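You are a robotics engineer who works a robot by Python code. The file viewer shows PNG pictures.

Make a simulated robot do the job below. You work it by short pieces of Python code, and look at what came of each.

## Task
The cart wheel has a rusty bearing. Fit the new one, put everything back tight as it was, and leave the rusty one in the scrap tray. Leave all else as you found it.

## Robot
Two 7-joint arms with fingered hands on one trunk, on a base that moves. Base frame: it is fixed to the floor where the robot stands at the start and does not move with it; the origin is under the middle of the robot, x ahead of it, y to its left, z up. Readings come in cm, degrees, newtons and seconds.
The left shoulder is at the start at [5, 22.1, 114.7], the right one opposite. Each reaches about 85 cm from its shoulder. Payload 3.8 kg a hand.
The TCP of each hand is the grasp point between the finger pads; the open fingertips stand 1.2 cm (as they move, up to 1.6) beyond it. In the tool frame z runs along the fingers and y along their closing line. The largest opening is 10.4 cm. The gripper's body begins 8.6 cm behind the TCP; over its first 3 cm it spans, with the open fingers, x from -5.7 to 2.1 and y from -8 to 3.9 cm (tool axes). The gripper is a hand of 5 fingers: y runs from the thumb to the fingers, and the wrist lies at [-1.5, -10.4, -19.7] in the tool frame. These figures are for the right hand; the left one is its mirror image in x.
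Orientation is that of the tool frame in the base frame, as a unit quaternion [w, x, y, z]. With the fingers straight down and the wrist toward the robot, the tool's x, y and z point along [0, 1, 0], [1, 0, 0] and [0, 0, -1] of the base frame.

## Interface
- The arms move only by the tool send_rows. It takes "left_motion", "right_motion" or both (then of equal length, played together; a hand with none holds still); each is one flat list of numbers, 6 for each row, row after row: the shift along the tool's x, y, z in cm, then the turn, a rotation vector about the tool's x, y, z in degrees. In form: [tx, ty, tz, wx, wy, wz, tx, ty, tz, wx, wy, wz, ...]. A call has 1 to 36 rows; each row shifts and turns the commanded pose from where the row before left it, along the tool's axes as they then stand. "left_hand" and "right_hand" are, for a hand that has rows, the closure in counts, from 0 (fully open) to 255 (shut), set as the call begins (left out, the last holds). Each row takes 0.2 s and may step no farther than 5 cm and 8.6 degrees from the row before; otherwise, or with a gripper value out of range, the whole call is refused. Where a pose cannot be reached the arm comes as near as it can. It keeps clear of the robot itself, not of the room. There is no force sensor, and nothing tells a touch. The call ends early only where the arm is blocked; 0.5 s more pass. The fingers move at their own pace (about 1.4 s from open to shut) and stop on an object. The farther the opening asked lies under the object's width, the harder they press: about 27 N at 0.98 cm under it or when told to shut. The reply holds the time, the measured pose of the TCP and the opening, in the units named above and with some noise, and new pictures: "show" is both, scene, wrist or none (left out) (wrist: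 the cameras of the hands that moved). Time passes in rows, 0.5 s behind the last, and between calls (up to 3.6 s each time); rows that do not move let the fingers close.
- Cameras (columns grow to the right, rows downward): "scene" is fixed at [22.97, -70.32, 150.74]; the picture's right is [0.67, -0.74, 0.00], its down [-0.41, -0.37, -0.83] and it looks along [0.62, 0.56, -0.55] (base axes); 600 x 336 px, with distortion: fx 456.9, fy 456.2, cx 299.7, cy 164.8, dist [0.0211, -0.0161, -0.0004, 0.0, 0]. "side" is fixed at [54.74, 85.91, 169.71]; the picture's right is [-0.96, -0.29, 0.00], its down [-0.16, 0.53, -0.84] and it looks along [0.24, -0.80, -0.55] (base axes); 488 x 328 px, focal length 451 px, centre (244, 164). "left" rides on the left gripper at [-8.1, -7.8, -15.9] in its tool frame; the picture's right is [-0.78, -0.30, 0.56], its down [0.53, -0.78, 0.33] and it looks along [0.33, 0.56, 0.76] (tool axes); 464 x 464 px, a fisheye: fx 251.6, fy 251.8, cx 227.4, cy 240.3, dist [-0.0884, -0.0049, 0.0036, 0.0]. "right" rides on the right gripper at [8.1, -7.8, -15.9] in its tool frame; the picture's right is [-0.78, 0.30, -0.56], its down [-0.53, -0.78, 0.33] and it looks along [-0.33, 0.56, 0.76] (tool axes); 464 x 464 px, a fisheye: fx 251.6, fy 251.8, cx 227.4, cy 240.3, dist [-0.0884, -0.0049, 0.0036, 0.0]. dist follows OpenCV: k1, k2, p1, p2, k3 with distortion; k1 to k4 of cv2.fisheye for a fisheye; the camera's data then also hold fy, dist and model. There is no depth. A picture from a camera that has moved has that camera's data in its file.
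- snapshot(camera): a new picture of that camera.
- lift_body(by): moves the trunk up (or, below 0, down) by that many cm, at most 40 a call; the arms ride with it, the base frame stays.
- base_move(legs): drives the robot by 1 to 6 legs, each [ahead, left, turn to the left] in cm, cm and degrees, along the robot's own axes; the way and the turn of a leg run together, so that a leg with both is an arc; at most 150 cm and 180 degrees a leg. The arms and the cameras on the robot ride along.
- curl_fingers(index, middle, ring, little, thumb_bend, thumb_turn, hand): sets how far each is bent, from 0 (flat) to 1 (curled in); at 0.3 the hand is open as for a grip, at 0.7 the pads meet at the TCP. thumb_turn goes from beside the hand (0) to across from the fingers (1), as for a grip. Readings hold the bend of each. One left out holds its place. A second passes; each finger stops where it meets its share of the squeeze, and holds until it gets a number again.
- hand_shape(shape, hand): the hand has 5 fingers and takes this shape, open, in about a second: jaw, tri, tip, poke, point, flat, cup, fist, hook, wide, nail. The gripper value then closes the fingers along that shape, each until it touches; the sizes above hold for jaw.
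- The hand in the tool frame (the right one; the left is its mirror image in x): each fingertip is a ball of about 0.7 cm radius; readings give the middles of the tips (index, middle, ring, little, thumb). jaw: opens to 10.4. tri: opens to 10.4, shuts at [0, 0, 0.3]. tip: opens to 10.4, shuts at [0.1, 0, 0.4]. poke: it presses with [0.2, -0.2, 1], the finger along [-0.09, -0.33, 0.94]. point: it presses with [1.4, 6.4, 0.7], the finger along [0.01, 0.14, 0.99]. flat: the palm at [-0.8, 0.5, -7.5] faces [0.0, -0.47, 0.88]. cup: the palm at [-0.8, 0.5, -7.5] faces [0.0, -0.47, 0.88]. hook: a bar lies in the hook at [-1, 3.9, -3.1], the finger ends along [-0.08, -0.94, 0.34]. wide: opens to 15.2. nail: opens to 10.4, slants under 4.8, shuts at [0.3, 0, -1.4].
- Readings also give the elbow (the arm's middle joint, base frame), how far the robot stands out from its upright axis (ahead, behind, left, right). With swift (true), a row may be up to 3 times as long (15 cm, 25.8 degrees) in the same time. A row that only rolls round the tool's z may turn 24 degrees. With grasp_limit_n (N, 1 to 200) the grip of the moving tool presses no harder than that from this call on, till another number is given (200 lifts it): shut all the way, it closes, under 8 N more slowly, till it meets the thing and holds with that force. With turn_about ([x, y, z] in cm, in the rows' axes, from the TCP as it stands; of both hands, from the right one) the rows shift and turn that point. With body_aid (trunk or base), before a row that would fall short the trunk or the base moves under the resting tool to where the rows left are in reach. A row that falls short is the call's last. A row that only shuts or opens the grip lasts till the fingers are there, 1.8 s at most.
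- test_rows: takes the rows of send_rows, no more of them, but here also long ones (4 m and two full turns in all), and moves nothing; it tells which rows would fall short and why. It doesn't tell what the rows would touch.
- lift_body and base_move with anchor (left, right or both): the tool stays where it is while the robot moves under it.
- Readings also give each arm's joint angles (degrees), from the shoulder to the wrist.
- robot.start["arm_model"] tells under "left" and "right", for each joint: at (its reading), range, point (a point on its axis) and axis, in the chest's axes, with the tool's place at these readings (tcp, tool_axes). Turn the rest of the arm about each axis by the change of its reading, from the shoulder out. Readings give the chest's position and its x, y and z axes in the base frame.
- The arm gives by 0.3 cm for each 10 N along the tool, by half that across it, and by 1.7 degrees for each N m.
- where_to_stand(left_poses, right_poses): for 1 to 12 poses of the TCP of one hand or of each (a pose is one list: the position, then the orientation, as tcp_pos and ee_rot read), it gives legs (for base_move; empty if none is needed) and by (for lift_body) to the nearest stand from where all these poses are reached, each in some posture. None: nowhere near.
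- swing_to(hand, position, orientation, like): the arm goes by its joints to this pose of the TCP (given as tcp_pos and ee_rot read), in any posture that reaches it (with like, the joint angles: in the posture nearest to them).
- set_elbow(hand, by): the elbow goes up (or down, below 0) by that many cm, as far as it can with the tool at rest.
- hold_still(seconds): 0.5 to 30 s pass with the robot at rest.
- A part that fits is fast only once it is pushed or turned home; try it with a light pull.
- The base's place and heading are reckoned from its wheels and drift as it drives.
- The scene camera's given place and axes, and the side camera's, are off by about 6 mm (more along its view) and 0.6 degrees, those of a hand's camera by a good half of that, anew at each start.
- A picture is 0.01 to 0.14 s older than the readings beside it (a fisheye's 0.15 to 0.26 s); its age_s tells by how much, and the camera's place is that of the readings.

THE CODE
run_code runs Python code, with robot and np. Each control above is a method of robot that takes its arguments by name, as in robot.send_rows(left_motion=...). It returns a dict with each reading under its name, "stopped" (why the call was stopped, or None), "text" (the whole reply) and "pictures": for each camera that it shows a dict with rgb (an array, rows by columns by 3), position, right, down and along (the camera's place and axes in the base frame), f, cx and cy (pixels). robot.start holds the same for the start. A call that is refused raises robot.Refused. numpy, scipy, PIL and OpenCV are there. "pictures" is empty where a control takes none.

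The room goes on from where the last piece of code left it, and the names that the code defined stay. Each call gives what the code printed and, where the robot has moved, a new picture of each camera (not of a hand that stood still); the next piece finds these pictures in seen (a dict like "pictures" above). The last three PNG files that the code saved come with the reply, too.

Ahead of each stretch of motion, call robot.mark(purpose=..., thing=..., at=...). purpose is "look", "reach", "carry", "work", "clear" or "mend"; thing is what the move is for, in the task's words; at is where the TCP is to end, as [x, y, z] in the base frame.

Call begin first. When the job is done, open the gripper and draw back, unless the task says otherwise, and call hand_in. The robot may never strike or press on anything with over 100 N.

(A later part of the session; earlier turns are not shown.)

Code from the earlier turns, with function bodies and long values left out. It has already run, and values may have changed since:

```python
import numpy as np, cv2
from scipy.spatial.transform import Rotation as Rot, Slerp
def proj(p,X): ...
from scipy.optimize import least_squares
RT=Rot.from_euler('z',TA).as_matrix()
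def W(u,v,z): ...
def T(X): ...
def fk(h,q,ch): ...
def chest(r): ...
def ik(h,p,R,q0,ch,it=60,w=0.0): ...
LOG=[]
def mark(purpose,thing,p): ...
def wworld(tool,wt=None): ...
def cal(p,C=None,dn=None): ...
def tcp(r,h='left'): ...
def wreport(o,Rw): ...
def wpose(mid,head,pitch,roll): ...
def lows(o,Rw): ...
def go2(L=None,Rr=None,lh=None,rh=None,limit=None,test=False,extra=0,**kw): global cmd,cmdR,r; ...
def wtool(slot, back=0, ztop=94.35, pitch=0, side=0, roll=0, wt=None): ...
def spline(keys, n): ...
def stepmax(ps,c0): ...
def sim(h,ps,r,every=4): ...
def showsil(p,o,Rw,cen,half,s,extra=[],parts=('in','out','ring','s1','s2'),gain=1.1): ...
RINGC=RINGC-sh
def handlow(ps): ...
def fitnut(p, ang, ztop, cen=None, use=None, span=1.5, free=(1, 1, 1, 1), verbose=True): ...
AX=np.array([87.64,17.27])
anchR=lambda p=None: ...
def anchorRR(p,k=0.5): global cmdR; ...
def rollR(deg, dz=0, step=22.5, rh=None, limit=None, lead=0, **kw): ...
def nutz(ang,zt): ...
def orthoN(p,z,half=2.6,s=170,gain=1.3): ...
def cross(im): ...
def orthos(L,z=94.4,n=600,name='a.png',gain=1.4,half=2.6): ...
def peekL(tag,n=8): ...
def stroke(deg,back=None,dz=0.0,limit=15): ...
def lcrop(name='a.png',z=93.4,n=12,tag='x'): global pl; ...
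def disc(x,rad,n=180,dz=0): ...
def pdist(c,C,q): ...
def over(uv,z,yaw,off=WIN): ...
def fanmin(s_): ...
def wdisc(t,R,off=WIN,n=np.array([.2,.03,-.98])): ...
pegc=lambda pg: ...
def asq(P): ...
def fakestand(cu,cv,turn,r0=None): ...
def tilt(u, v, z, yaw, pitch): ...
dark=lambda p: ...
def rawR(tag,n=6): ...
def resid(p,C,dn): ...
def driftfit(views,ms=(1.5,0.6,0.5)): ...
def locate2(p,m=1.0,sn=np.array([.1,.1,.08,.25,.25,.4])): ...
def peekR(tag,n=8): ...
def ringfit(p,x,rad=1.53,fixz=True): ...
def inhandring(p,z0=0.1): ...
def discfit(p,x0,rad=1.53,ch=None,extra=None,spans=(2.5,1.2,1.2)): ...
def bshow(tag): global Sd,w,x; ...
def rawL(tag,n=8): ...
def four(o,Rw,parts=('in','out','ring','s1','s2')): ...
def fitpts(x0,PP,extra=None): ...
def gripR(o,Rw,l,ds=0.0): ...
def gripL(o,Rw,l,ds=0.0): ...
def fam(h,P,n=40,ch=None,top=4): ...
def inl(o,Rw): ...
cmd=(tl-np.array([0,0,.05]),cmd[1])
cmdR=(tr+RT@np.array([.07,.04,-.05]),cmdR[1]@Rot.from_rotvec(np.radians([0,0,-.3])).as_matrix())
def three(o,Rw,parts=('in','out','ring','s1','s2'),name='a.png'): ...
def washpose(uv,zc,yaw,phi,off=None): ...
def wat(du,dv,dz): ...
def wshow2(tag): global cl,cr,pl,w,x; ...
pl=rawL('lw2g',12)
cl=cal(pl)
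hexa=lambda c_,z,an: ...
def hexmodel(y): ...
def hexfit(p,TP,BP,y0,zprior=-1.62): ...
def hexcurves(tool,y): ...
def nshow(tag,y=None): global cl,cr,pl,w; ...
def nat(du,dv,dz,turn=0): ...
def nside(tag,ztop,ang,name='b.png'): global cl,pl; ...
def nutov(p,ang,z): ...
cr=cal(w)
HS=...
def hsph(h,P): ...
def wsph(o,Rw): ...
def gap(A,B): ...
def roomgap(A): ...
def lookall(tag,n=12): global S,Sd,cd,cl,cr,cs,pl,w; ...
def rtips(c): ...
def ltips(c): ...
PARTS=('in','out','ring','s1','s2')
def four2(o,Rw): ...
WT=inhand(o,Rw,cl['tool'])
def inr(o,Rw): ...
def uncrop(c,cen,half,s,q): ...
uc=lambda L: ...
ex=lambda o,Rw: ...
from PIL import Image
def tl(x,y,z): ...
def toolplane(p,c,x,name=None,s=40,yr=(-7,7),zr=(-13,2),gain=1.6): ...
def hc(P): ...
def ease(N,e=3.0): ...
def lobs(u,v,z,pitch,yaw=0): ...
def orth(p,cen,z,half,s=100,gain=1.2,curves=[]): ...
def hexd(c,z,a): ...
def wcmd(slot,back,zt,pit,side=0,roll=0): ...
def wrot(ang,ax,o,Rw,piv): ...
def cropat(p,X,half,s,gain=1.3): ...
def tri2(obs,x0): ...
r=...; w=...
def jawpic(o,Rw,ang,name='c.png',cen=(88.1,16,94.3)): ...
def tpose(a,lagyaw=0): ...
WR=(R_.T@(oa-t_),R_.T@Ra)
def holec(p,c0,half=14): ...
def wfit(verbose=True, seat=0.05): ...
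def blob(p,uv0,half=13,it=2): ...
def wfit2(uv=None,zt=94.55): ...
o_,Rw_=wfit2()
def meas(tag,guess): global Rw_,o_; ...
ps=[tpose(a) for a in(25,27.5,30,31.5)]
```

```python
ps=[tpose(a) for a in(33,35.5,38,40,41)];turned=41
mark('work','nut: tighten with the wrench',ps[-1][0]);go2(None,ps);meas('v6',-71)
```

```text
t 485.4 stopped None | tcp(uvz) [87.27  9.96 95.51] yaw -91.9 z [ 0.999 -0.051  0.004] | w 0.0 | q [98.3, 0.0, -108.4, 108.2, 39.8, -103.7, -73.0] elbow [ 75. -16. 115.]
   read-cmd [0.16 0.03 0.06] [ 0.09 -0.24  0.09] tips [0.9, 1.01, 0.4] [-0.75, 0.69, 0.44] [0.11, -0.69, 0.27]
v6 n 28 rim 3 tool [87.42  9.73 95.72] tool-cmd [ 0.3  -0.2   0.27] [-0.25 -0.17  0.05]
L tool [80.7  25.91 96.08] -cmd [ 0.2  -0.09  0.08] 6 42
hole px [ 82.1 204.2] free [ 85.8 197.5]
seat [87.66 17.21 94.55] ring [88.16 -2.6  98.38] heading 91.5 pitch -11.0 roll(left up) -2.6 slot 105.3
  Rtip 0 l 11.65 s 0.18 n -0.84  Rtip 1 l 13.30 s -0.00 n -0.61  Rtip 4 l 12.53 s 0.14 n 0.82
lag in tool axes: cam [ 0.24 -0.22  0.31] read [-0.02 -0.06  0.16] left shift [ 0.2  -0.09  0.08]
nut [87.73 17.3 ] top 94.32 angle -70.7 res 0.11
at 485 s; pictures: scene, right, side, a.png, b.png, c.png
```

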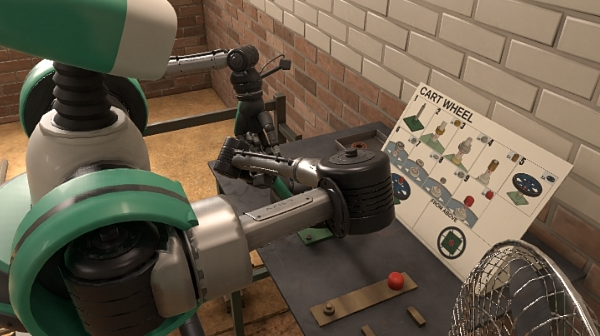

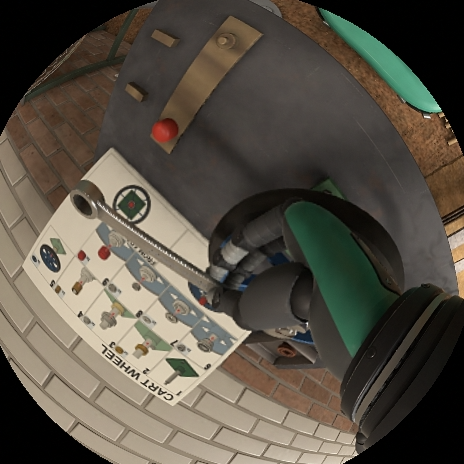

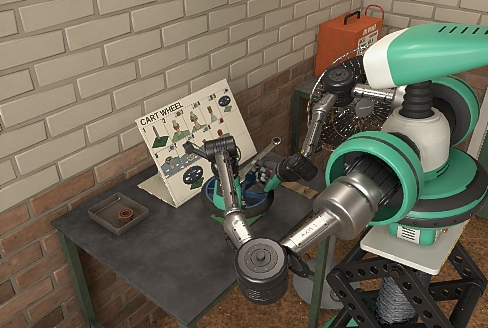

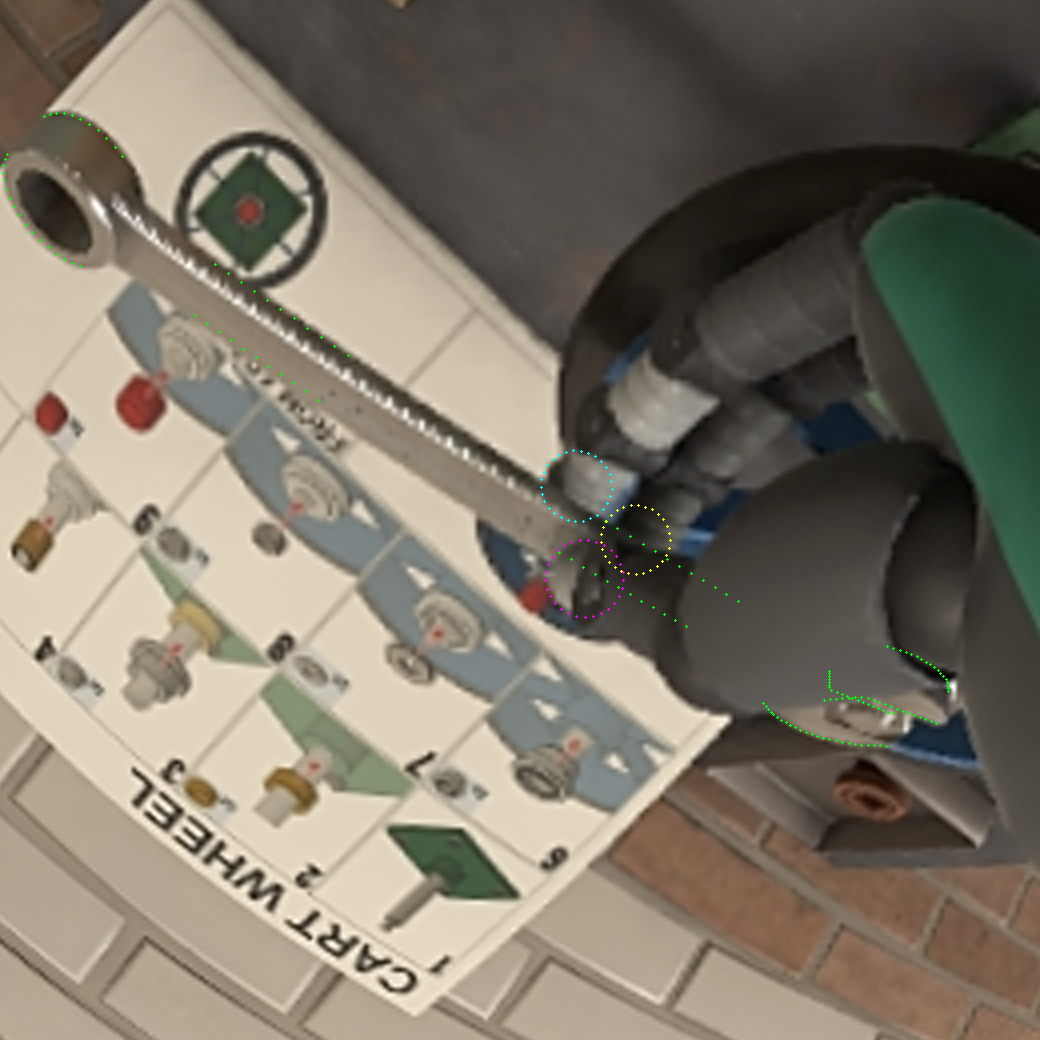

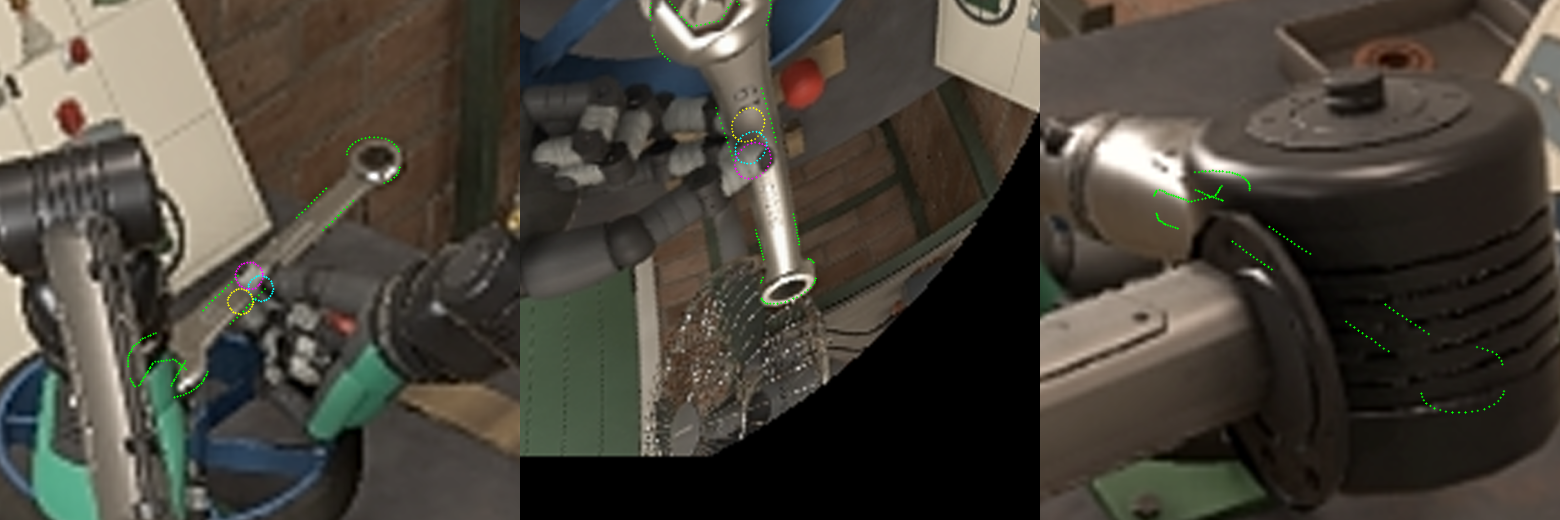

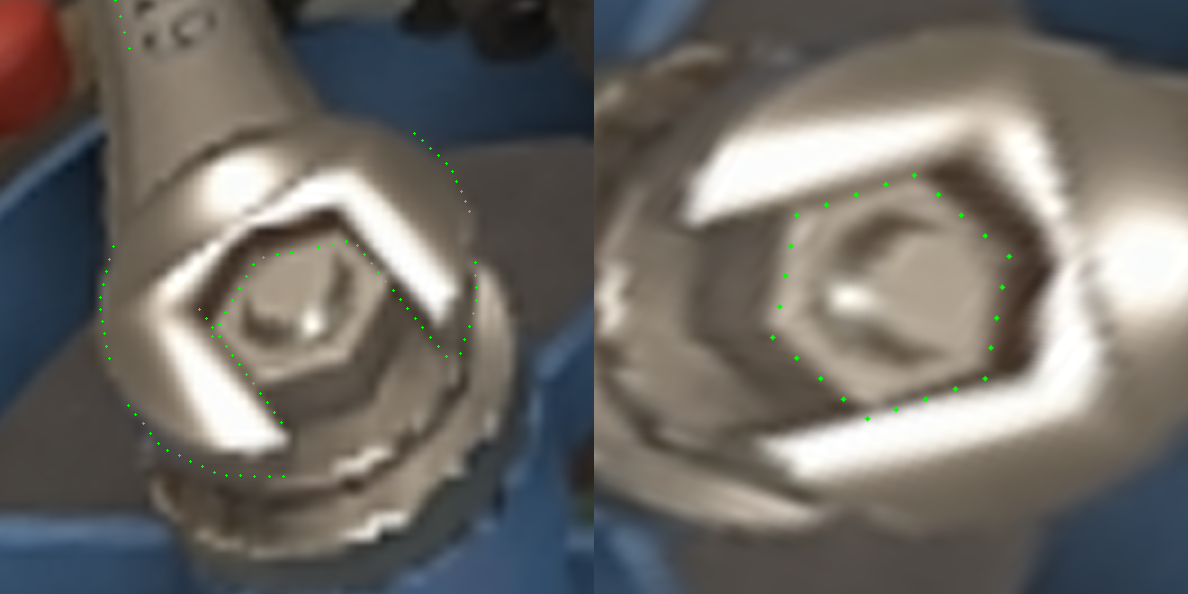

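```python
print(len(LOG))
for i,(c_,r_) in enumerate(LOG):
    try:
        t,R=tcp(r_,'left')
        if r_['time_s']<330:
            o,Rw=wworld((t,R),WT);sl=RT.T@Rw[:,0]
            near=np.linalg.norm(T(o)-[*AX,94.3])<4
            if near or i%6==0:print(i,r_['time_s'],T(t).round(1),'w',r_['left_grip_width'],'seat',T(o).round(2),'slot %.1f'%np.degrees(np.arctan2(sl[1],sl[0])),'lag',(R.T@(t-c_[0])).round(2),np.degrees(Rot.from_matrix(c_[1].T@R).as_rotvec()).round(1),'*' if near else '')
    except Exception as e:print(i,e)
```

```text
202
0 10.0 [87.5 17.6 98.3] w 5.61 seat [93.53 11.42 90.63] slot -41.8 lag [ 0.22 -0.33  0.18] [ 0.2 -0.   0.1] 
6 20.3 [92.7 -6.2 82.2] w 5.28 seat [ 97.38 -13.45  74.55] slot -53.6 lag [ 0.42 -0.52 -0.1 ] [ 0.2 -0.  -0.2] 
12 34.0 [68.9 13.9 84.3] w 4.7 seat [65.92  5.83 76.64] slot -106.9 lag [ 0.19 -0.42 -0.01] [ 0.1 -0.1  0.1] 
18 43.6 [72.1 -0.7 85.1] w 4.43 seat [74.99 -8.77 77.42] slot -66.7 lag [ 0.12 -0.33 -0.08] [-0.  -0.  -0.2] 
24 52.1 [79.4 -0.6 79.6] w 1.35 seat [81.29 -9.04 71.97] slot -73.8 lag [ 0.42 -0.4  -0.13] [-0.1  0.2 -0. ] 
30 69.6 [68.1 -0.2 80.8] w 1.16 seat [76.02  7.85 78.65] slot 33.8 lag [-0.15  0.32  0.07] [-0.5 -0.1  0.3] 
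36 86.0 [78.4 -1.  81.4] w 1.44 seat [79.37 -9.6  73.76] slot -80.0 lag [ 0.11  0.07 -0.3 ] [0.1 0.5 0.1] 
42 94.5 [79.6 -1.1 83.1] w 1.29 seat [80.56 -9.65 75.41] slot -80.1 lag [-0.13  0.11 -0.17] [ 0.1  0.4 -0.1] 
48 105.7 [ 77.1 -14.5  81.4] w 3.58 seat [ 80.57 -22.62  74.09] slot -60.9 lag [-0.06 -0.05 -0.04] [-0.2 -0.2  0.3] 
54 124.7 [ 66.4 -15.4  79.9] w 4.39 seat [ 69.62 -23.55  72.34] slot -64.4 lag [ 0.08 -0.04 -0.01] [-0.3 -0.1 -0.3] 
60 134.1 [ 76.1 -15.1  84.1] w 4.38 seat [ 79.01 -23.3   76.51] slot -66.0 lag [0.09 0.21 0.01] [ 0.   0.2 -0. ] 
66 154.5 [ 86.6 -14.8  82.7] w 1.52 seat [ 88.69 -19.21  72.26] slot -44.9 lag [0.06 0.12 0.01] [-0.1  0.   0.1] 
72 163.1 [87.6 -8.5 99.9] w 0.4 seat [ 87.96 -15.39  90.71] slot -79.4 lag [  0.09  -2.73 -12.65] [0.  0.1 0.1] 
78 176.9 [98.5 15.1 94.7] w 0.43 seat [93.66  9.74 85.74] slot -125.2 lag [-0.16 -0.21 -0.05] [-0.2 -0.  -0. ] 
84 189.5 [81.9 43.1 97.5] w 0.36 seat [78.17 36.49 88.82] slot -111.8 lag [ 0.07  0.04 -0.11] [ 0.   0.1 -0.4] 
90 202.9 [81.6 43.1 97.6] w 0.36 seat [77.81 36.47 88.96] slot -111.7 lag [ 0.45 -0.01 -0.12] [ 0.   0.1 -0.5] 
96 222.0 [81.9 43.1 97.5] w 0.37 seat [78.19 36.44 88.86] slot -111.5 lag [ 0.09  0.01 -0.08] [ 0.1 -0.  -0.4] 
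102 242.5 [81.8 43.  97.5] w 0.37 seat [78.09 36.33 88.84] slot -111.7 lag [0.16 0.03 0.04] [ 0.   0.1 -0.5] 
108 260.3 [81.7 43.1 97.5] w 0.43 seat [77.97 36.45 88.85] slot -111.4 lag [ 0.31  0.06 -0.1 ] [ 0.  -0.2 -0.4] 
114 273.0 [81.7 43.1 97.5] w 0.43 seat [77.96 36.51 88.81] slot -111.5 lag [ 0.32  0.09 -0.12] [-0.1 -0.1 -0.2] 
120 281.1 [81.7 43.  97.6] w 0.16 seat [77.96 36.38 88.87] slot -111.5 lag [ 0.34  0.02 -0.01] [-0.  -0.  -0.2] 
126 294.6 [81.7 43.  97.5] w 0.07 seat [77.97 36.39 88.85] slot -111.5 lag [ 0.32  0.03 -0.02] [-0.1 -0.1 -0.3] 
132 312.6 [42.9 59.2 97.5] w 0.16 seat [44.93 51.93 88.84] slot -66.5 lag [-0.07 -0.08  0.31] [ 0.  -0.3 -0.4] 
138 327.1 [42.9 59.2 97.5] w 0.1 seat [44.93 51.93 88.84] slot -66.5 lag [-0.07 -0.08  0.31] [ 0.  -0.2 -0.3]
at 485 s; pictures: none, as the robot has not moved
```

```python
for i in range(66,112):
    c_,r_=LOG[i];t,R=tcp(r_,'left');tr,Rr_=tcp(r_,'right')
    yw=lambda R:np.degrees(np.arctan2(*(RT.T@R[:,1])[[1,0]]))
    print(i,r_['time_s'],'L',T(t).round(2),'yaw %.1f'%yw(R),'w',r_['left_grip_width'],'lag',T(t-c_[0]).round(2),np.degrees(Rot.from_matrix(c_[1].T@R).as_rotvec()).round(1),'| R',T(tr).round(1),'yaw %.0f'%yw(Rr_),'w',r_['right_grip_width'],r_['right_shape'])
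```

```text
66 154.5 L [ 86.57 -14.84  82.71] yaw -90.7 w 1.52 lag [ 0.06 -0.11 -0.07] [-0.1  0.   0.1] | R [ 60.9 -36.5  72. ] yaw -0 w 0.74 fingers
67 155.0 L [ 86.56 -14.86  82.72] yaw -90.7 w 1.42 lag [ 0.05 -0.12 -0.06] [-0.1  0.   0.1] | R [ 60.9 -36.5  72. ] yaw -0 w 0.74 fingers
68 157.1 L [ 86.87 -13.53  82.29] yaw -122.7 w 1.42 lag [ 0.02  0.15 -0.05] [-0.1 -0.1 -0.3] | R [ 61.  -36.5  72. ] yaw -0 w 0.74 fingers
69 158.0 L [ 87.   -13.54  82.55] yaw -122.5 w 0.68 lag [0.15 0.14 0.21] [ 0.2 -0.1 -0.4] | R [ 60.9 -36.5  72. ] yaw -0 w 0.74 fingers
70 159.6 L [ 86.83 -13.47  83.83] yaw -122.7 w 0.34 lag [-0.02  0.21 -0.01] [ 0.2 -0.1 -0.3] | R [ 61.  -36.5  72. ] yaw -0 w 0.74 fingers
71 161.0 L [87.51 -8.71 86.84] yaw -105.1 w 0.34 lag [ 0.01 -0.21 -0.16] [-0.2 -0.1  0.1] | R [ 61.  -36.5  72. ] yaw -0 w 0.74 fingers
72 163.1 L [87.57 -8.49 99.94] yaw -105.1 w 0.4 lag [7.000e-02 1.000e-02 1.294e+01] [0.  0.1 0.1] | R [ 61.  -36.5  84.9] yaw -0 w 0.74 fingers
73 167.8 L [ 96.39   9.58 100.45] yaw 27.6 w 0.41 lag [-0.11  0.08 -0.05] [0.1 0.  0.1] | R [80.4 -2.  95.7] yaw 15 w 4.39 tri
74 169.1 L [ 96.42   9.6  100.45] yaw 27.8 w 0.43 lag [-0.08  0.1  -0.05] [-0.1 -0.  -0.1] | R [80.4  6.3 97.3] yaw 3 w 4.39 tri
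75 171.6 L [ 96.44   9.54 100.62] yaw 27.8 w 0.43 lag [-0.06  0.04  0.12] [-0.3 -0.3 -0.1] | R [80.4  6.3 97.3] yaw 3 w 4.39 tri
76 174.4 L [101.4   15.16  96.41] yaw 109.3 w 0.43 lag [-0.03  0.02 -0.13] [-0.   0.2 -0.2] | R [80.4  6.2 97.3] yaw 3 w 4.39 tri
77 175.5 L [101.09  15.19  94.75] yaw 121.5 w 0.43 lag [0.16 0.09 0.07] [-0.1  0.1  0.2] | R [80.5  6.2 97.3] yaw 3 w 4.39 tri
78 176.9 L [98.53 15.06 94.73] yaw 122.9 w 0.43 lag [ 0.2  -0.02  0.18] [-0.2 -0.  -0. ] | R [80.5  6.3 97.3] yaw 3 w 4.39 tri
79 178.4 L [98.68 17.01 94.59] yaw 134.9 w 0.43 lag [ 0.12 -0.01  0.04] [ 0.  -0.3 -0.1] | R [80.5  6.3 97.3] yaw 3 w 4.39 tri
80 180.6 L [95.85 24.74 94.66] yaw 176.6 w 0.43 lag [0.07 0.22 0.05] [-0.2 -0.3  0. ] | R [80.5  6.3 97.2] yaw 3 w 4.39 tri
81 184.3 L [81.84 42.97 97.47] yaw 149.7 w 0.43 lag [-0.16 -0.03 -0.03] [ 0.  -0.  -0.4] | R [87.7 17.2 96.9] yaw -42 w 3.7 tri
82 185.3 L [81.85 42.97 97.48] yaw 149.5 w 0.43 lag [-0.15 -0.03 -0.02] [ 0.1 -0.  -0.2] | R [87.6 17.2 94.6] yaw -42 w 3.44 tri
83 187.0 L [81.83 42.95 97.49] yaw 149.7 w 0.43 lag [-0.17 -0.05 -0.01] [ 0.  -0.  -0.4] | R [87.6 17.1 94.6] yaw -42 w 1.17 tri
84 189.5 L [81.92 43.11 97.49] yaw 149.7 w 0.36 lag [-0.08  0.11 -0.01] [ 0.   0.1 -0.4] | R [87.7 17.4 94.8] yaw 138 w 1.07 tri
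85 193.4 L [81.8  42.98 97.56] yaw 149.6 w 0.36 lag [-0.2  -0.02  0.06] [ 0.  -0.1 -0.3] | R [87.6 17.3 94.7] yaw -42 w 3.49 tri
86 194.2 L [81.8  42.98 97.56] yaw 149.8 w 0.35 lag [-0.2  -0.02  0.06] [ 0.  -0.2 -0.4] | R [87.6 17.1 94.7] yaw -32 w 3.49 tri
87 195.7 L [81.8  42.99 97.55] yaw 149.8 w 0.36 lag [-0.2  -0.01  0.05] [ 0.  -0.2 -0.4] | R [87.5 17.2 94.6] yaw -32 w 1.33 tri
88 197.0 L [81.79 42.98 97.56] yaw 149.8 w 0.36 lag [-0.21 -0.02  0.06] [ 0.  -0.2 -0.4] | R [87.5 17.1 94.7] yaw -2 w 1.08 tri
89 199.1 L [81.85 43.08 97.51] yaw 149.7 w 0.36 lag [-0.15  0.08  0.01] [ 0.  -0.  -0.4] | R [88.  17.4 94.8] yaw 146 w 0.92 tri
90 202.9 L [81.56 43.09 97.62] yaw 149.9 w 0.36 lag [-0.44  0.09  0.12] [ 0.   0.1 -0.5] | R [87.5 17.2 94.5] yaw -34 w 3.55 tri
91 203.7 L [81.57 43.06 97.64] yaw 149.7 w 0.36 lag [-0.43  0.06  0.14] [ 0.  -0.  -0.4] | R [87.5 17.3 94.8] yaw -30 w 3.55 tri
92 207.4 L [81.98 43.22 97.42] yaw 150.3 w 0.3 lag [-0.02  0.22 -0.08] [ 0.1 -0.3 -0.5] | R [88.2 17.5 94.8] yaw 148 w 0.48 tri
93 211.2 L [81.66 42.86 97.62] yaw 149.5 w 0.27 lag [-0.34 -0.14  0.12] [ 0.1 -0.  -0.2] | R [87.6 17.2 94.8] yaw -30 w 3.53 tri
94 214.9 L [81.91 43.08 97.45] yaw 150.2 w 0.33 lag [-0.09  0.08 -0.05] [ 0.1 -0.1 -0.5] | R [87.9 17.7 94.8] yaw 148 w 0.96 tri
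95 218.3 L [81.78 42.97 97.52] yaw 149.6 w 0.33 lag [-0.22 -0.03  0.02] [-0.  -0.2 -0.4] | R [87.6 17.2 94.8] yaw -30 w 3.6 tri
96 222.0 L [81.91 43.07 97.52] yaw 150.0 w 0.37 lag [-0.09  0.07  0.02] [ 0.1 -0.  -0.4] | R [87.9 17.4 94.9] yaw 134 w 1.12 tri
97 225.4 L [81.72 42.98 97.54] yaw 149.6 w 0.37 lag [-0.28 -0.02  0.04] [-0.  -0.2 -0.4] | R [87.8 17.1 95.2] yaw -46 w 3.6 tri
98 228.8 L [81.7  43.16 97.59] yaw 149.7 w 0.37 lag [-0.3   0.16  0.09] [ 0.  -0.  -0.4] | R [87.8 17.3 95. ] yaw 134 w 1.08 tri
99 232.5 L [81.74 42.92 97.52] yaw 149.6 w 0.37 lag [-0.26 -0.08  0.02] [ 0.  -0.1 -0.3] | R [87.7 17.3 94.9] yaw -46 w 3.36 tri
100 235.7 L [81.85 43.13 97.48] yaw 149.8 w 0.37 lag [-0.15  0.13 -0.02] [ 0.  -0.2 -0.4] | R [87.7 17.3 94.9] yaw 134 w 1.06 tri
101 239.4 L [81.8  43.03 97.54] yaw 149.7 w 0.37 lag [-0.2   0.03  0.04] [ 0.  -0.  -0.4] | R [87.8 17.1 95.2] yaw -46 w 3.27 tri
102 242.5 L [81.84 42.96 97.5 ] yaw 149.9 w 0.37 lag [-0.16 -0.04  0.  ] [ 0.   0.1 -0.5] | R [87.6 17.5 95.3] yaw 134 w 1.13 tri
103 246.1 L [81.76 43.04 97.53] yaw 149.7 w 0.37 lag [-0.24  0.04  0.03] [ 0.  -0.  -0.4] | R [87.7 17.2 95.2] yaw -46 w 3.63 tri
104 249.2 L [81.87 43.01 97.5 ] yaw 149.8 w 0.37 lag [-0.13  0.01  0.  ] [ 0.1 -0.1 -0.3] | R [87.8 17.4 95.2] yaw 134 w 0.92 tri
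105 252.6 L [81.78 42.92 97.66] yaw 149.8 w 0.37 lag [-0.22 -0.08  0.16] [ 0.  -0.2 -0.4] | R [87.6 17.2 95.1] yaw -46 w 3.54 tri
106 256.1 L [81.87 43.   97.6 ] yaw 149.7 w 0.38 lag [-0.13 -0.    0.1 ] [ 0.   0.1 -0.4] | R [87.8 17.4 95.3] yaw 134 w 1.33 tri
107 259.6 L [81.7  43.08 97.5 ] yaw 149.6 w 0.43 lag [-0.3   0.08  0.  ] [-0.  -0.2 -0.4] | R [87.7 17.1 95.5] yaw -46 w 3.34 tri
108 260.3 L [81.68 43.08 97.52] yaw 149.8 w 0.43 lag [-0.32  0.08  0.02] [ 0.  -0.2 -0.4] | R [87.6 17.1 95.2] yaw -42 w 3.34 tri
109 261.6 L [81.69 43.09 97.51] yaw 149.8 w 0.43 lag [-0.31  0.09  0.01] [ 0.  -0.2 -0.4] | R [87.7 17.  95.3] yaw -42 w 1.12 tri
110 262.9 L [81.68 43.11 97.5 ] yaw 149.8 w 0.43 lag [-0.32  0.11  0.  ] [ 0.  -0.2 -0.4] | R [87.8 17.2 97.2] yaw -42 w 1.12 tri
111 266.0 L [81.66 43.1  97.51] yaw 149.6 w 0.43 lag [-0.34  0.1   0.01] [ 0.1 -0.2 -0.2] | R [85.  -6.8 82.1] yaw -20 w 0.98 tri
at 485 s; pictures: none, as the robot has not moved
```

```python
def toolfor(o,Rw,wt=None):
    wt=wt or WR;R=Rw@wt[1].T;return o-R@wt[0],R
CAPP=np.array([92.5,-6.75])
def capgap(A):
    X,rr_=A;return (np.hypot(np.maximum(np.linalg.norm(X[:,:2]-CAPP,axis=1)-1.55,0),np.maximum(X[:,2]-83.5,0))-rr_).min().round(1)
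for roll in(45,50,55,60):
  for hd in(0,):
    o,Rw=wpose(W(86.3,-15.4,82.1),hd,0,roll);P=toolfor(o,Rw);X,rr_=hc(P)
    print('roll',roll,'hd',hd,'tcp',T(P[0]).round(2),'low hand %.2f'%(X[:,2]-rr_).min(),'cap',capgap(hc(P)),capgap(hsph('right',P)),'lows',[a.round(2) for a in lows(o,Rw)]);wreport(o,Rw)
    fam('right',P,n=24,top=3)
```

```text
roll 45 hd 0 tcp [ 88.42 -15.22  82.38] low hand 80.79 cap 1.4 1.0 lows [array([ 96.08, -16.66,  80.27]), array([ 76.  , -16.1 ,  80.62])]
seat [ 96.18 -15.65  82.41] ring [ 76.   -15.71  82.35] heading 0.2 pitch 0.2 roll(left up) 45.0 slot 9.9
right 18 solutions
  m 38 [  97.   36. -109.   91.   88.  -77.  -36.] el [ 71. -34. 115.] wr [ 91.  -9. 104.] fan 6.8
  m 28 [ 83.  38. -91.  91.  78. -87. -38.] el [ 70. -34. 110.] wr [ 91.  -9. 104.] fan 5.7
  m 17 [ 112.   29. -130.   91.  103.  -64.  -38.] el [ 72. -31. 121.] wr [ 91.  -9. 104.] fan 9.2
roll 50 hd 0 tcp [ 88.42 -15.24  82.39] low hand 80.83 cap 2.0 1.3 lows [array([ 96.08, -16.5 ,  80.17]), array([ 76.  , -15.97,  80.56])]
seat [ 96.18 -15.68  82.39] ring [ 76.   -15.74  82.32] heading 0.2 pitch 0.2 roll(left up) 50.0 slot 9.0
right 18 solutions
  m 38 [  93.   40. -103.   93.   88.  -77.  -39.] el [ 70. -35. 113.] wr [ 91. -11. 104.] fan 5.5
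  m 31 [ 103.   37. -116.   93.   96.  -69.  -39.] el [ 71. -34. 117.] wr [ 91. -11. 104.] fan 7.0
  m 19 [ 111.   33. -128.   93.  104.  -62.  -41.] el [ 71. -33. 120.] wr [ 91. -11. 104.] fan 8.0
roll 55 hd 0 tcp [ 88.42 -15.27  82.41] low hand 80.89 cap 2.5 1.7 lows [array([ 96.08, -16.33,  80.08]), array([ 76.  , -15.84,  80.52])]
seat [ 96.18 -15.7   82.37] ring [ 76.   -15.75  82.29] heading 0.1 pitch 0.2 roll(left up) 55.0 slot 8.0
right 18 solutions
  m 42 [  93.   43. -103.   94.   91.  -73.  -42.] el [ 69. -36. 114.] wr [ 91. -13. 105.] fan 4.7
  m 33 [ 102.   40. -114.   94.   98.  -67.  -43.] el [ 70. -36. 117.] wr [ 91. -13. 105.] fan 5.6
  m 23 [ 64.  40. -65.  94.  71. -92. -45.] el [ 67. -36. 104.] wr [ 91. -13. 105.] fan 4.7
roll 60 hd 0 tcp [ 88.42 -15.3   82.42] low hand 80.94 cap 2.8 1.9 lows [array([ 96.08, -16.15,  80.01]), array([ 76.  , -15.7 ,  80.49])]
seat [ 96.18 -15.72  82.34] ring [ 76.   -15.77  82.26] heading 0.1 pitch 0.2 roll(left up) 60.0 slot 7.0
right 18 solutions
  m 43 [  94.   45. -104.   94.   95.  -69.  -46.] el [ 68. -37. 114.] wr [ 91. -15. 105.] fan 3.8
  m 35 [ 100.   44. -112.   94.  100.  -65.  -47.] el [ 69. -37. 116.] wr [ 91. -15. 105.] fan 4.4
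  m 26 [ 107.   42. -121.   94.  105.  -60.  -48.] el [ 69. -36. 118.] wr [ 91. -15. 105.] fan 5.2
at 485 s; pictures: none, as the robot has not moved
```

```python
def fanpts(X):
    c=W(80.6,-43,97.8);n=RT@np.array([-.927,.375,0]);d=X-c;a=d@n;rr_=np.linalg.norm(d-a[:,None]*n,axis=1)
    return np.hypot(np.maximum(np.abs(a)-7*np.sqrt(np.clip(1-(rr_/21.5)**2,0,1)),0),np.maximum(rr_-21,0))
def armfan(q,ch):
    t,R,ax,ps=fk('right',q,ch);e=ps[3];a=ax[3];b=np.cross(a,[0,0,1.]);b/=np.linalg.norm(b)+1e-9;c=np.cross(a,b);th=np.linspace(0,2*np.pi,24)
    drum=np.vstack([e+h*a+6*(np.cos(th)[:,None]*b+np.sin(th)[:,None]*c) for h in np.linspace(-6.5,6.5,5)])
    return round(min(fanpts(drum).min(),fanpts(np.linspace(ps[3],ps[5],15)).min()-3.2),1)
print('earlier least clearances',sorted([(armfan(np.array(r_['right_joint angles']),chest(r_)),r_['time_s']) for c_,r_ in LOG if r_['time_s']>165 and abs(r_['robot x, y, heading'][2]+22.3)<3])[:5])
ch0=chest(r)
for up in(0,6,10,14):
    ch=(np.array(ch0[0])+[0,0,up],ch0[1])
    for roll in(45,50):
        P=toolfor(*wpose(W(86.3,-15.2,82.1),0,0,roll));out=[]
        for qs in([80,38,-88,91,78,-87,-38],[90,38,-100,91,85,-80,-38],[103,37,-116,93,96,-69,-39]):
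            q,e=ik('right',*P,np.array(qs,float),ch);out.append((int(q[0]),T(fk('right',q,ch)[3][3]).round(0).tolist(),armfan(q,ch),round(e,2)))
        print(up,roll,out)
```

```text
earlier least clearances [(np.float64(1.3), 178.4), (np.float64(1.3), 353.5), (np.float64(1.3), 354.8), (np.float64(1.4), 176.9), (np.float64(1.4), 180.6)]
0 45 [(81, [70.0, -34.0, 109.0], np.float64(1.2), np.float64(0.0)), (90, [71.0, -34.0, 113.0], np.float64(1.1), np.float64(0.0)), (103, [72.0, -32.0, 117.0], np.float64(0.8), np.float64(0.0))]
0 50 [(80, [69.0, -35.0, 109.0], np.float64(1.4), np.float64(0.0)), (89, [70.0, -35.0, 112.0], np.float64(1.4), np.float64(0.0)), (102, [71.0, -34.0, 117.0], np.float64(1.1), np.float64(0.0))]
6 45 [(76, [70.0, -33.0, 113.0], np.float64(2.6), np.float64(0.0)), (85, [71.0, -33.0, 116.0], np.float64(2.5), np.float64(0.0)), (96, [72.0, -31.0, 120.0], np.float64(2.2), np.float64(0.01))]
6 50 [(75, [69.0, -34.0, 113.0], np.float64(2.7), np.float64(0.0)), (84, [70.0, -34.0, 116.0], np.float64(2.7), np.float64(0.0)), (96, [72.0, -33.0, 120.0], np.float64(2.3), np.float64(0.01))]
10 45 [(73, [70.0, -32.0, 115.0], np.float64(4.0), np.float64(0.0)), (81, [71.0, -31.0, 118.0], np.float64(3.7), np.float64(0.0)), (92, [73.0, -30.0, 122.0], np.float64(3.6), np.float64(0.0))]
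10 50 [(72, [69.0, -33.0, 115.0], np.float64(4.1), np.float64(0.0)), (80, [70.0, -33.0, 118.0], np.float64(3.9), np.float64(0.0)), (91, [72.0, -31.0, 122.0], np.float64(3.6), np.float64(0.0))]
14 45 [(70, [70.0, -30.0, 117.0], np.float64(5.9), np.float64(0.0)), (77, [71.0, -30.0, 120.0], np.float64(5.3), np.float64(0.0)), (87, [73.0, -28.0, 124.0], np.float64(5.8), np.float64(0.0))]
14 50 [(69, [69.0, -32.0, 117.0], np.float64(5.4), np.float64(0.0)), (77, [70.0, -32.0, 120.0], np.float64(5.4), np.float64(0.0)), (87, [72.0, -30.0, 124.0], np.float64(5.4), np.float64(0.0))]
at 485 s; pictures: none, as the robot has not moved
```

```python
offR=W(-0.08,-0.15,0.11)
seq=[(104,0.0,94.57),(107,0.1,94.58),(108.5,0.6,94.6),(109,1.5,94.68),(109,2.4,94.8),(109,3.0,95.0),(109,3.3,95.3)]
ps=[wcmd(a,b,z,10,0.0) for a,b,z in seq];print(T(ps[0][0]-cmdR[0]).round(2),stepmax(ps,cmdR))
mark('clear','wrench off the nut',ps[-1][0]);go2(None,ps)
w=peekR('w1',6);cr=cal(w);o_,Rw_=wworld(cr['tool'],WR);print(blob(w,(85.8,197.5)))
pl=rawL('lw1',8);locate2(pl);cl=cal(pl);print(fitnut(pl,-71,94.33,span=2));jawpic(o_,Rw_,-71)
```

```text
[ 0.34 -0.21 -0.02] (np.float64(0.9), np.float64(3.0))
t 487.2 stopped None | tcp(uvz) [89.27  6.61 96.16] yaw -84.9 z [0.997 0.072 0.004] | w 0.0 | q [102.2, 11.1, -111.0, 117.3, 35.9, -95.2, -77.6] elbow [ 75. -22. 117.]
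   read-cmd [ 0.07  0.01 -0.  ] [-0.05  0.17  0.12] tips [0.9, 1.01, 0.4] [-0.75, 0.69, 0.44] [0.02, -0.61, 0.23]
w1 n 28 rim 5 tool [89.21  6.43 96.25] tool-cmd [ 0.01 -0.17  0.09] [-0.31  0.11  0.21]
(array([ 83.77670157, 198.86531414]), np.float64(238.75))
nut [87.65 17.28] top 94.34 angle -71.7 res 0.19
(array([87.64689823, 17.28349806]), np.float64(94.3445710673645), np.float64(-71.71411674664846))
at 487 s; pictures: scene, right, side, c.png
```

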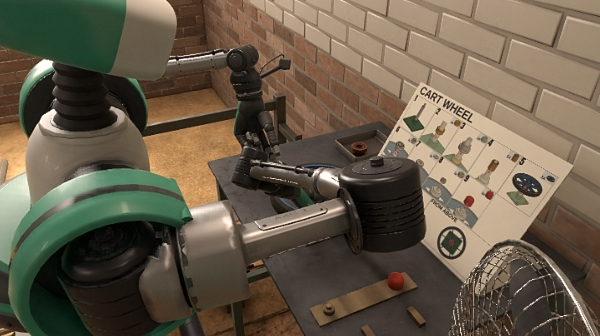

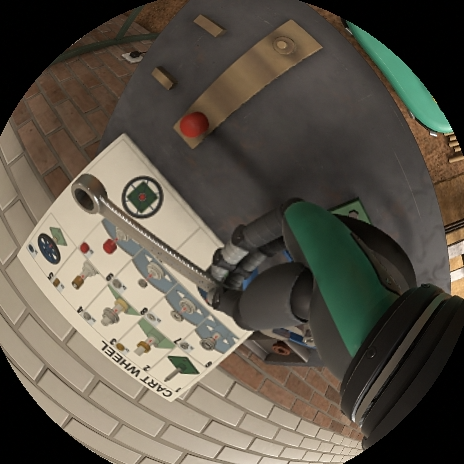

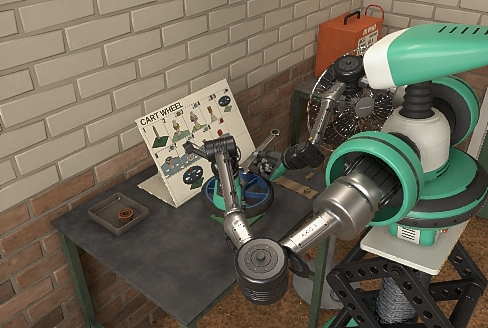

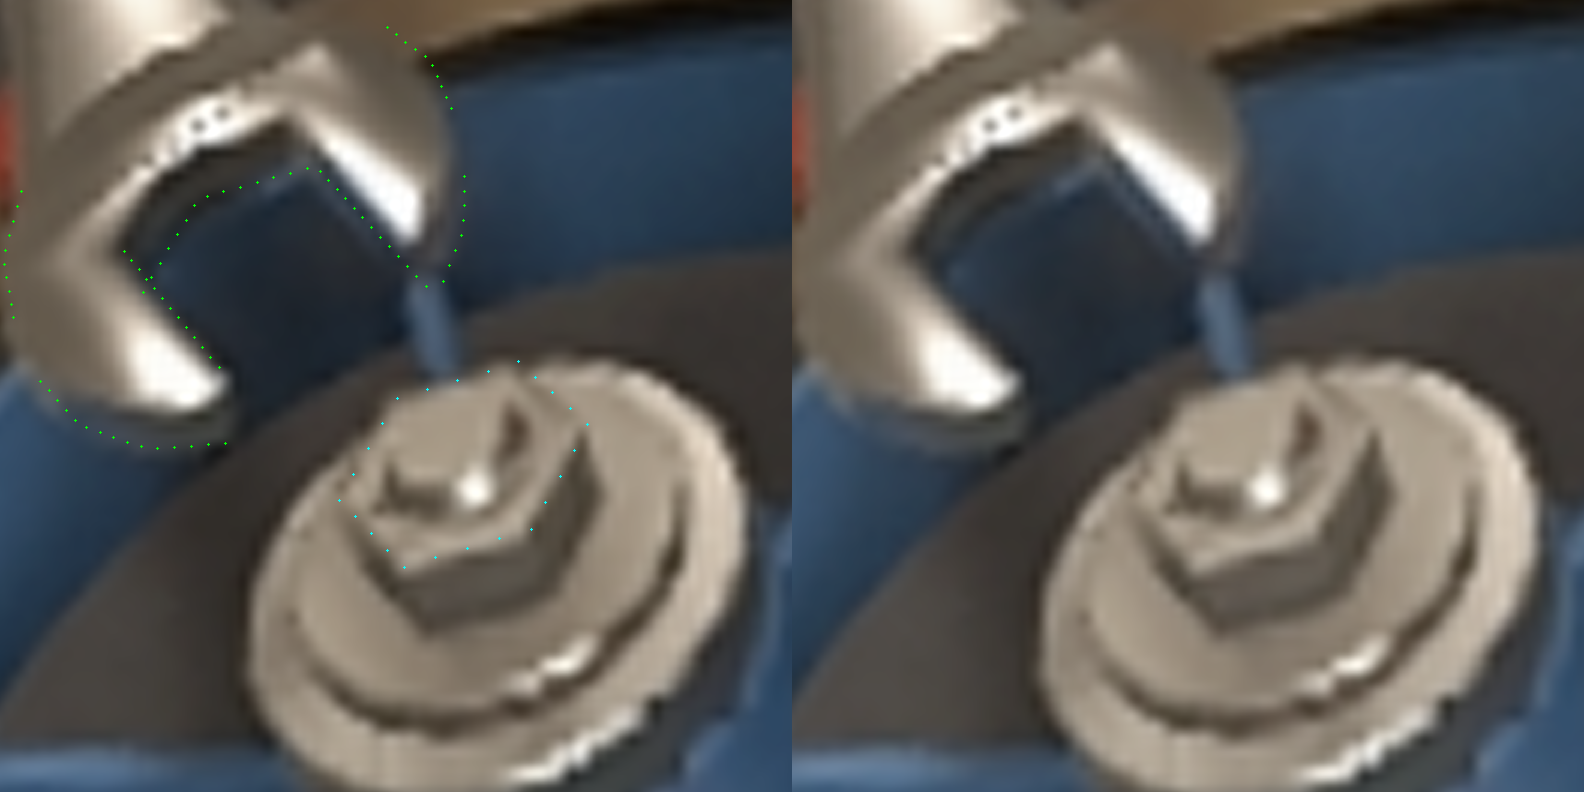

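```python
mark('carry','wrench back to its blocks',cmdR[0]+[0,0,10]);r=robot.lift_body(by=10)
print(r['stopped'],r['chest position'],r['chest axes'],r['right_joint angles'],r['left_joint angles'])
cmd=(cmd[0]+[0,0,10],cmd[1]);cmdR=(cmdR[0]+[0,0,10],cmdR[1]);LOG.append((cmd,r))
for h,c_ in(('left',cmd),('right',cmdR)):
    t,R=tcp(r,h);print(h,T(t-c_[0]).round(2),np.degrees(Rot.from_matrix(c_[1].T@R).as_rotvec()).round(2))
ROLL=50
PB=toolfor(*wpose(W(86.3,-15.2,82.15),0,0,ROLL));PBa=(PB[0]+[0,0,3.0],PB[1])
Rm=cmdR[1]@Rot.from_rotvec(Rot.from_matrix(cmdR[1].T@PB[1]).as_rotvec()*0.55).as_matrix()
Rm2=cmdR[1]@Rot.from_rotvec(Rot.from_matrix(cmdR[1].T@PB[1]).as_rotvec()*0.95).as_matrix()
psR=spline([cmdR,(W(88.7,-6,100),Rm),(W(88.4,-14,90.5),Rm2),PBa],22)
print(stepmax(psR,cmdR));ch=chest(r);q=np.array(r['right_joint angles'],float)
PLr=lobs(74,40,108,30,15);fl=ease(22);rv=Rot.from_matrix(cmd[1].T@PLr[1]).as_rotvec()
psL=[(cmd[0]+(PLr[0]-cmd[0])*t,cmd[1]@Rot.from_rotvec(rv*t).as_matrix()) for t in fl];sim('left',psL,r,7)
for i,P in enumerate(psR):
    q,e=ik('right',*P,q,ch);Wn=wsph(*wworld(P,WR))
    if i%2:print(i,T(P[0]).round(0),q.round(0),'e %.1f'%e,'fan',armfan(q,ch),'hand',roomgap(hsph('right',P)),capgap(hsph('right',P)),'wr',roomgap(Wn),capgap(Wn),'wfan %.0f'%fanpts(Wn[0]@RT.T).min(),'hfan %.0f'%(fanpts(hsph('right',P)[0]@RT.T)-HS[:,3]).min())
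go2(psL,psR,test=True)
```

```text
None [37.56, -12.03, 126.54] [[0.9245, -0.379, -0.0401], [0.3793, 0.9253, -0.0002], [0.0372, -0.015, 0.9992]] [90.1, 13.8, -106.5, 113.7, 29.4, -94.9, -85.2] [32.2, 68.4, -23.0, 120.9, 88.5, -96.0, 139.0]
left [-0.07  0.24 -0.09] [-0.03  0.23 -0.49]
right [-0.13  0.12 -0.03] [ 0.39 -0.34 -0.06]
(np.float64(2.5), np.float64(6.2))
6 [ 79.  30. 107.] m 22 e 0.0 [ 15.  90. -13. 122. 103. -79. 131.] el [ 46.  55. 126.] wr [ 75.  40. 127.]
13 [ 76.  35. 107.] m 22 e 0.0 [ 25. 112. -33. 122. 123. -63. 114.] el [ 42.  53. 136.] wr [ 72.  46. 127.]
20 [ 74.  40. 108.] m 25 e 0.0 [ 33. 119. -46. 119. 132. -62. 102.] el [ 39.  52. 138.] wr [ 70.  51. 127.]
21 [ 74.  40. 108.] m 25 e 0.0 [ 33. 119. -46. 119. 132. -62. 101.] el [ 39.  52. 138.] wr [ 69.  51. 127.]
1 [ 89.   5. 105.] [  88.   14. -103.  111.   33.  -97.  -81.] e 0.0 fan 9.8 hand [9.1, 9.2, 19.6, 23.9] 19.5 wr [11.5, 8.1, 22.0, 23.2] 21.5 wfan 17 hfan 26
3 [ 89.   3. 104.] [  85.   16. -100.  110.   36. -100.  -76.] e 0.0 fan 9.1 hand [8.7, 9.7, 18.8, 23.6] 18.3 wr [10.9, 8.7, 21.4, 22.1] 19.9 wfan 14 hfan 24
5 [ 89.   0. 103.] [  83.   17.  -97.  108.   40. -101.  -71.] e 0.0 fan 7.7 hand [8.5, 10.5, 18.0, 23.2] 16.9 wr [10.3, 9.9, 20.8, 20.9] 18.7 wfan 13 hfan 22
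7 [ 89.  -2. 102.] [  80.   20.  -93.  107.   44. -102.  -67.] e 0.0 fan 7.0 hand [8.6, 11.5, 17.3, 22.8] 15.7 wr [9.8, 11.7, 19.1, 19.7] 17.5 wfan 12 hfan 20
9 [ 89.  -4. 101.] [  78.   22.  -89.  104.   48. -102.  -62.] e 0.0 fan 6.6 hand [9.0, 12.4, 16.6, 22.3] 14.4 wr [10.1, 14.0, 17.5, 18.5] 16.3 wfan 12 hfan 18
11 [ 89.  -7. 100.] [  76.   25.  -85.  102.   52. -101.  -58.] e 0.0 fan 6.5 hand [9.7, 13.7, 15.8, 21.8] 13.1 wr [11.2, 16.7, 16.0, 17.2] 15.0 wfan 12 hfan 15
13 [89. -9. 98.] [  73.   28.  -81.   98.   57. -100.  -54.] e 0.0 fan 6.5 hand [10.6, 15.5, 14.8, 21.2] 11.8 wr [13.0, 19.7, 14.7, 15.9] 13.2 wfan 12 hfan 12
15 [ 88. -11.  96.] [ 70.  30. -77.  94.  61. -98. -50.] e 0.0 fan 6.4 hand [11.6, 17.5, 13.1, 20.2] 10.2 wr [15.1, 22.7, 13.1, 14.4] 11.2 wfan 12 hfan 10
17 [ 88. -13.  94.] [ 67.  32. -75.  90.  64. -95. -48.] e 0.0 fan 6.4 hand [12.2, 19.0, 10.4, 18.1] 8.1 wr [17.0, 25.5, 10.7, 12.7] 8.8 wfan 11 hfan 8
19 [ 88. -14.  90.] [ 63.  33. -74.  84.  65. -90. -48.] e 0.0 fan 6.3 hand [12.6, 20.1, 6.5, 15.6] 5.0 wr [18.9, 27.6, 7.0, 10.5] 6.4 wfan 10 hfan 7
21 [ 88. -15.  85.] [ 60.  32. -74.  78.  66. -85. -49.] e 0.0 fan 6.0 hand [12.8, 21.2, 2.4, 13.3] 2.2 wr [20.1, 28.8, 2.7, 8.3] 5.3 wfan 11 hfan 7
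22 rows: every row is in reach
left fingertips at the last pose, as now bent (base frame): [[84.4, 9.1, 106.1], [82.7, 9.3, 106.1], [81.6, 13.1, 111.5], [80.6, 13.8, 112.0], [83.3, 7.1, 109.9]]
right fingertips at the last pose, as now bent (base frame): [[75.0, -47.1, 84.7], [76.5, -47.9, 84.7], [79.6, -45.4, 90.8], [80.8, -45.6, 91.2], [75.5, -48.5, 85.6]]
at 489 s; pictures: scene, right, left, side
```

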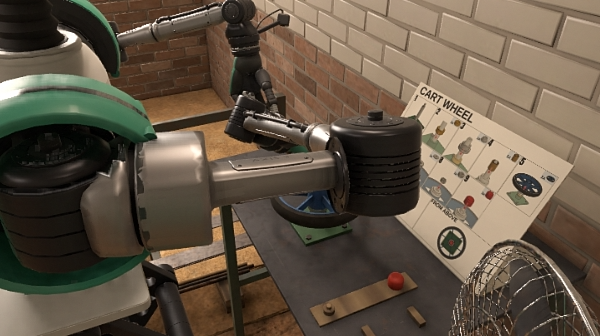

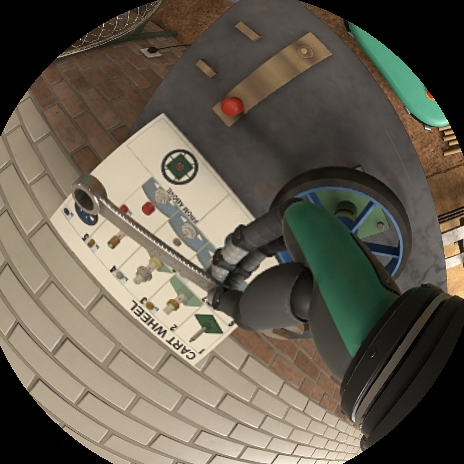

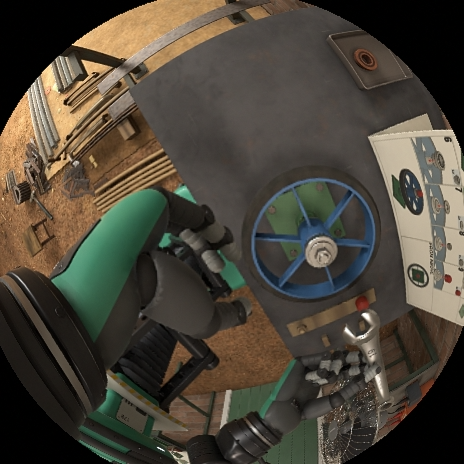

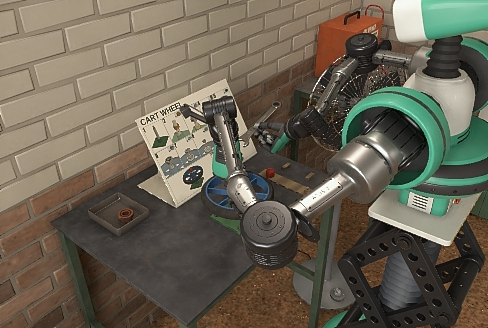

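```python
mark('carry','wrench back to its blocks',PBa[0]);go2(None,psR)
print(r['chest position'],'fan',armfan(np.array(r['right_joint angles']),chest(r)))
lookall('x1');o_,Rw_=wworld(cr['tool'],WR);wreport(o_,Rw_);inr(o_,Rw_);four2(o_,Rw_)
def blk(u0,u1,z=81.2):
    Pn=[W(u0,-12.5,z),W(u1,-12.5,z),W(u1,-16.7,z),W(u0,-16.7,z),W(u0,-12.5,z)];return np.vstack([np.linspace(Pn[i],Pn[i+1],8) for i in range(4)])
Image.fromarray(showsil(w,o_,Rw_,W(84,-15,82.5),130,4,[blk(80.5,82),blk(90.6,92)],PARTS)).save('a.png')
```

```text
t 493.8 stopped None | tcp(uvz) [ 88.19 -14.8   85.68] yaw 95.5 z [-0.009 -0.617 -0.787] | w 0.0 | q [58.9, 32.6, -72.8, 79.8, 64.5, -86.1, -48.5] elbow [ 66. -32. 113.]
   read-cmd [-0.23  0.25  0.24] [ 0.37 -0.13 -0.23] tips [0.91, 0.84, 0.4] [-0.89, 0.69, 0.38] [0.01, -0.72, 0.34]
[37.54, -12.05, 126.53] fan 5.9
x1 n 5 rim 24 tool [ 88.05 -15.16  85.67] tool-cmd [-0.37 -0.11  0.23] [ 0.2   0.09 -0.36]
L tool [ 80.49  25.94 106.07] -cmd [-0.01 -0.06  0.07] 15 60
seat [ 95.81 -15.56  85.63] ring [ 75.63 -15.7   85.66] heading 0.4 pitch -0.1 roll(left up) 49.8 slot 9.2
  Rtip 0 l 11.45 s -0.04 n -0.72  Rtip 1 l 13.26 s -0.05 n -0.70  Rtip 4 l 12.46 s -0.05 n 0.77
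at 494 s; pictures: scene, right, side, b.png, a.png
```

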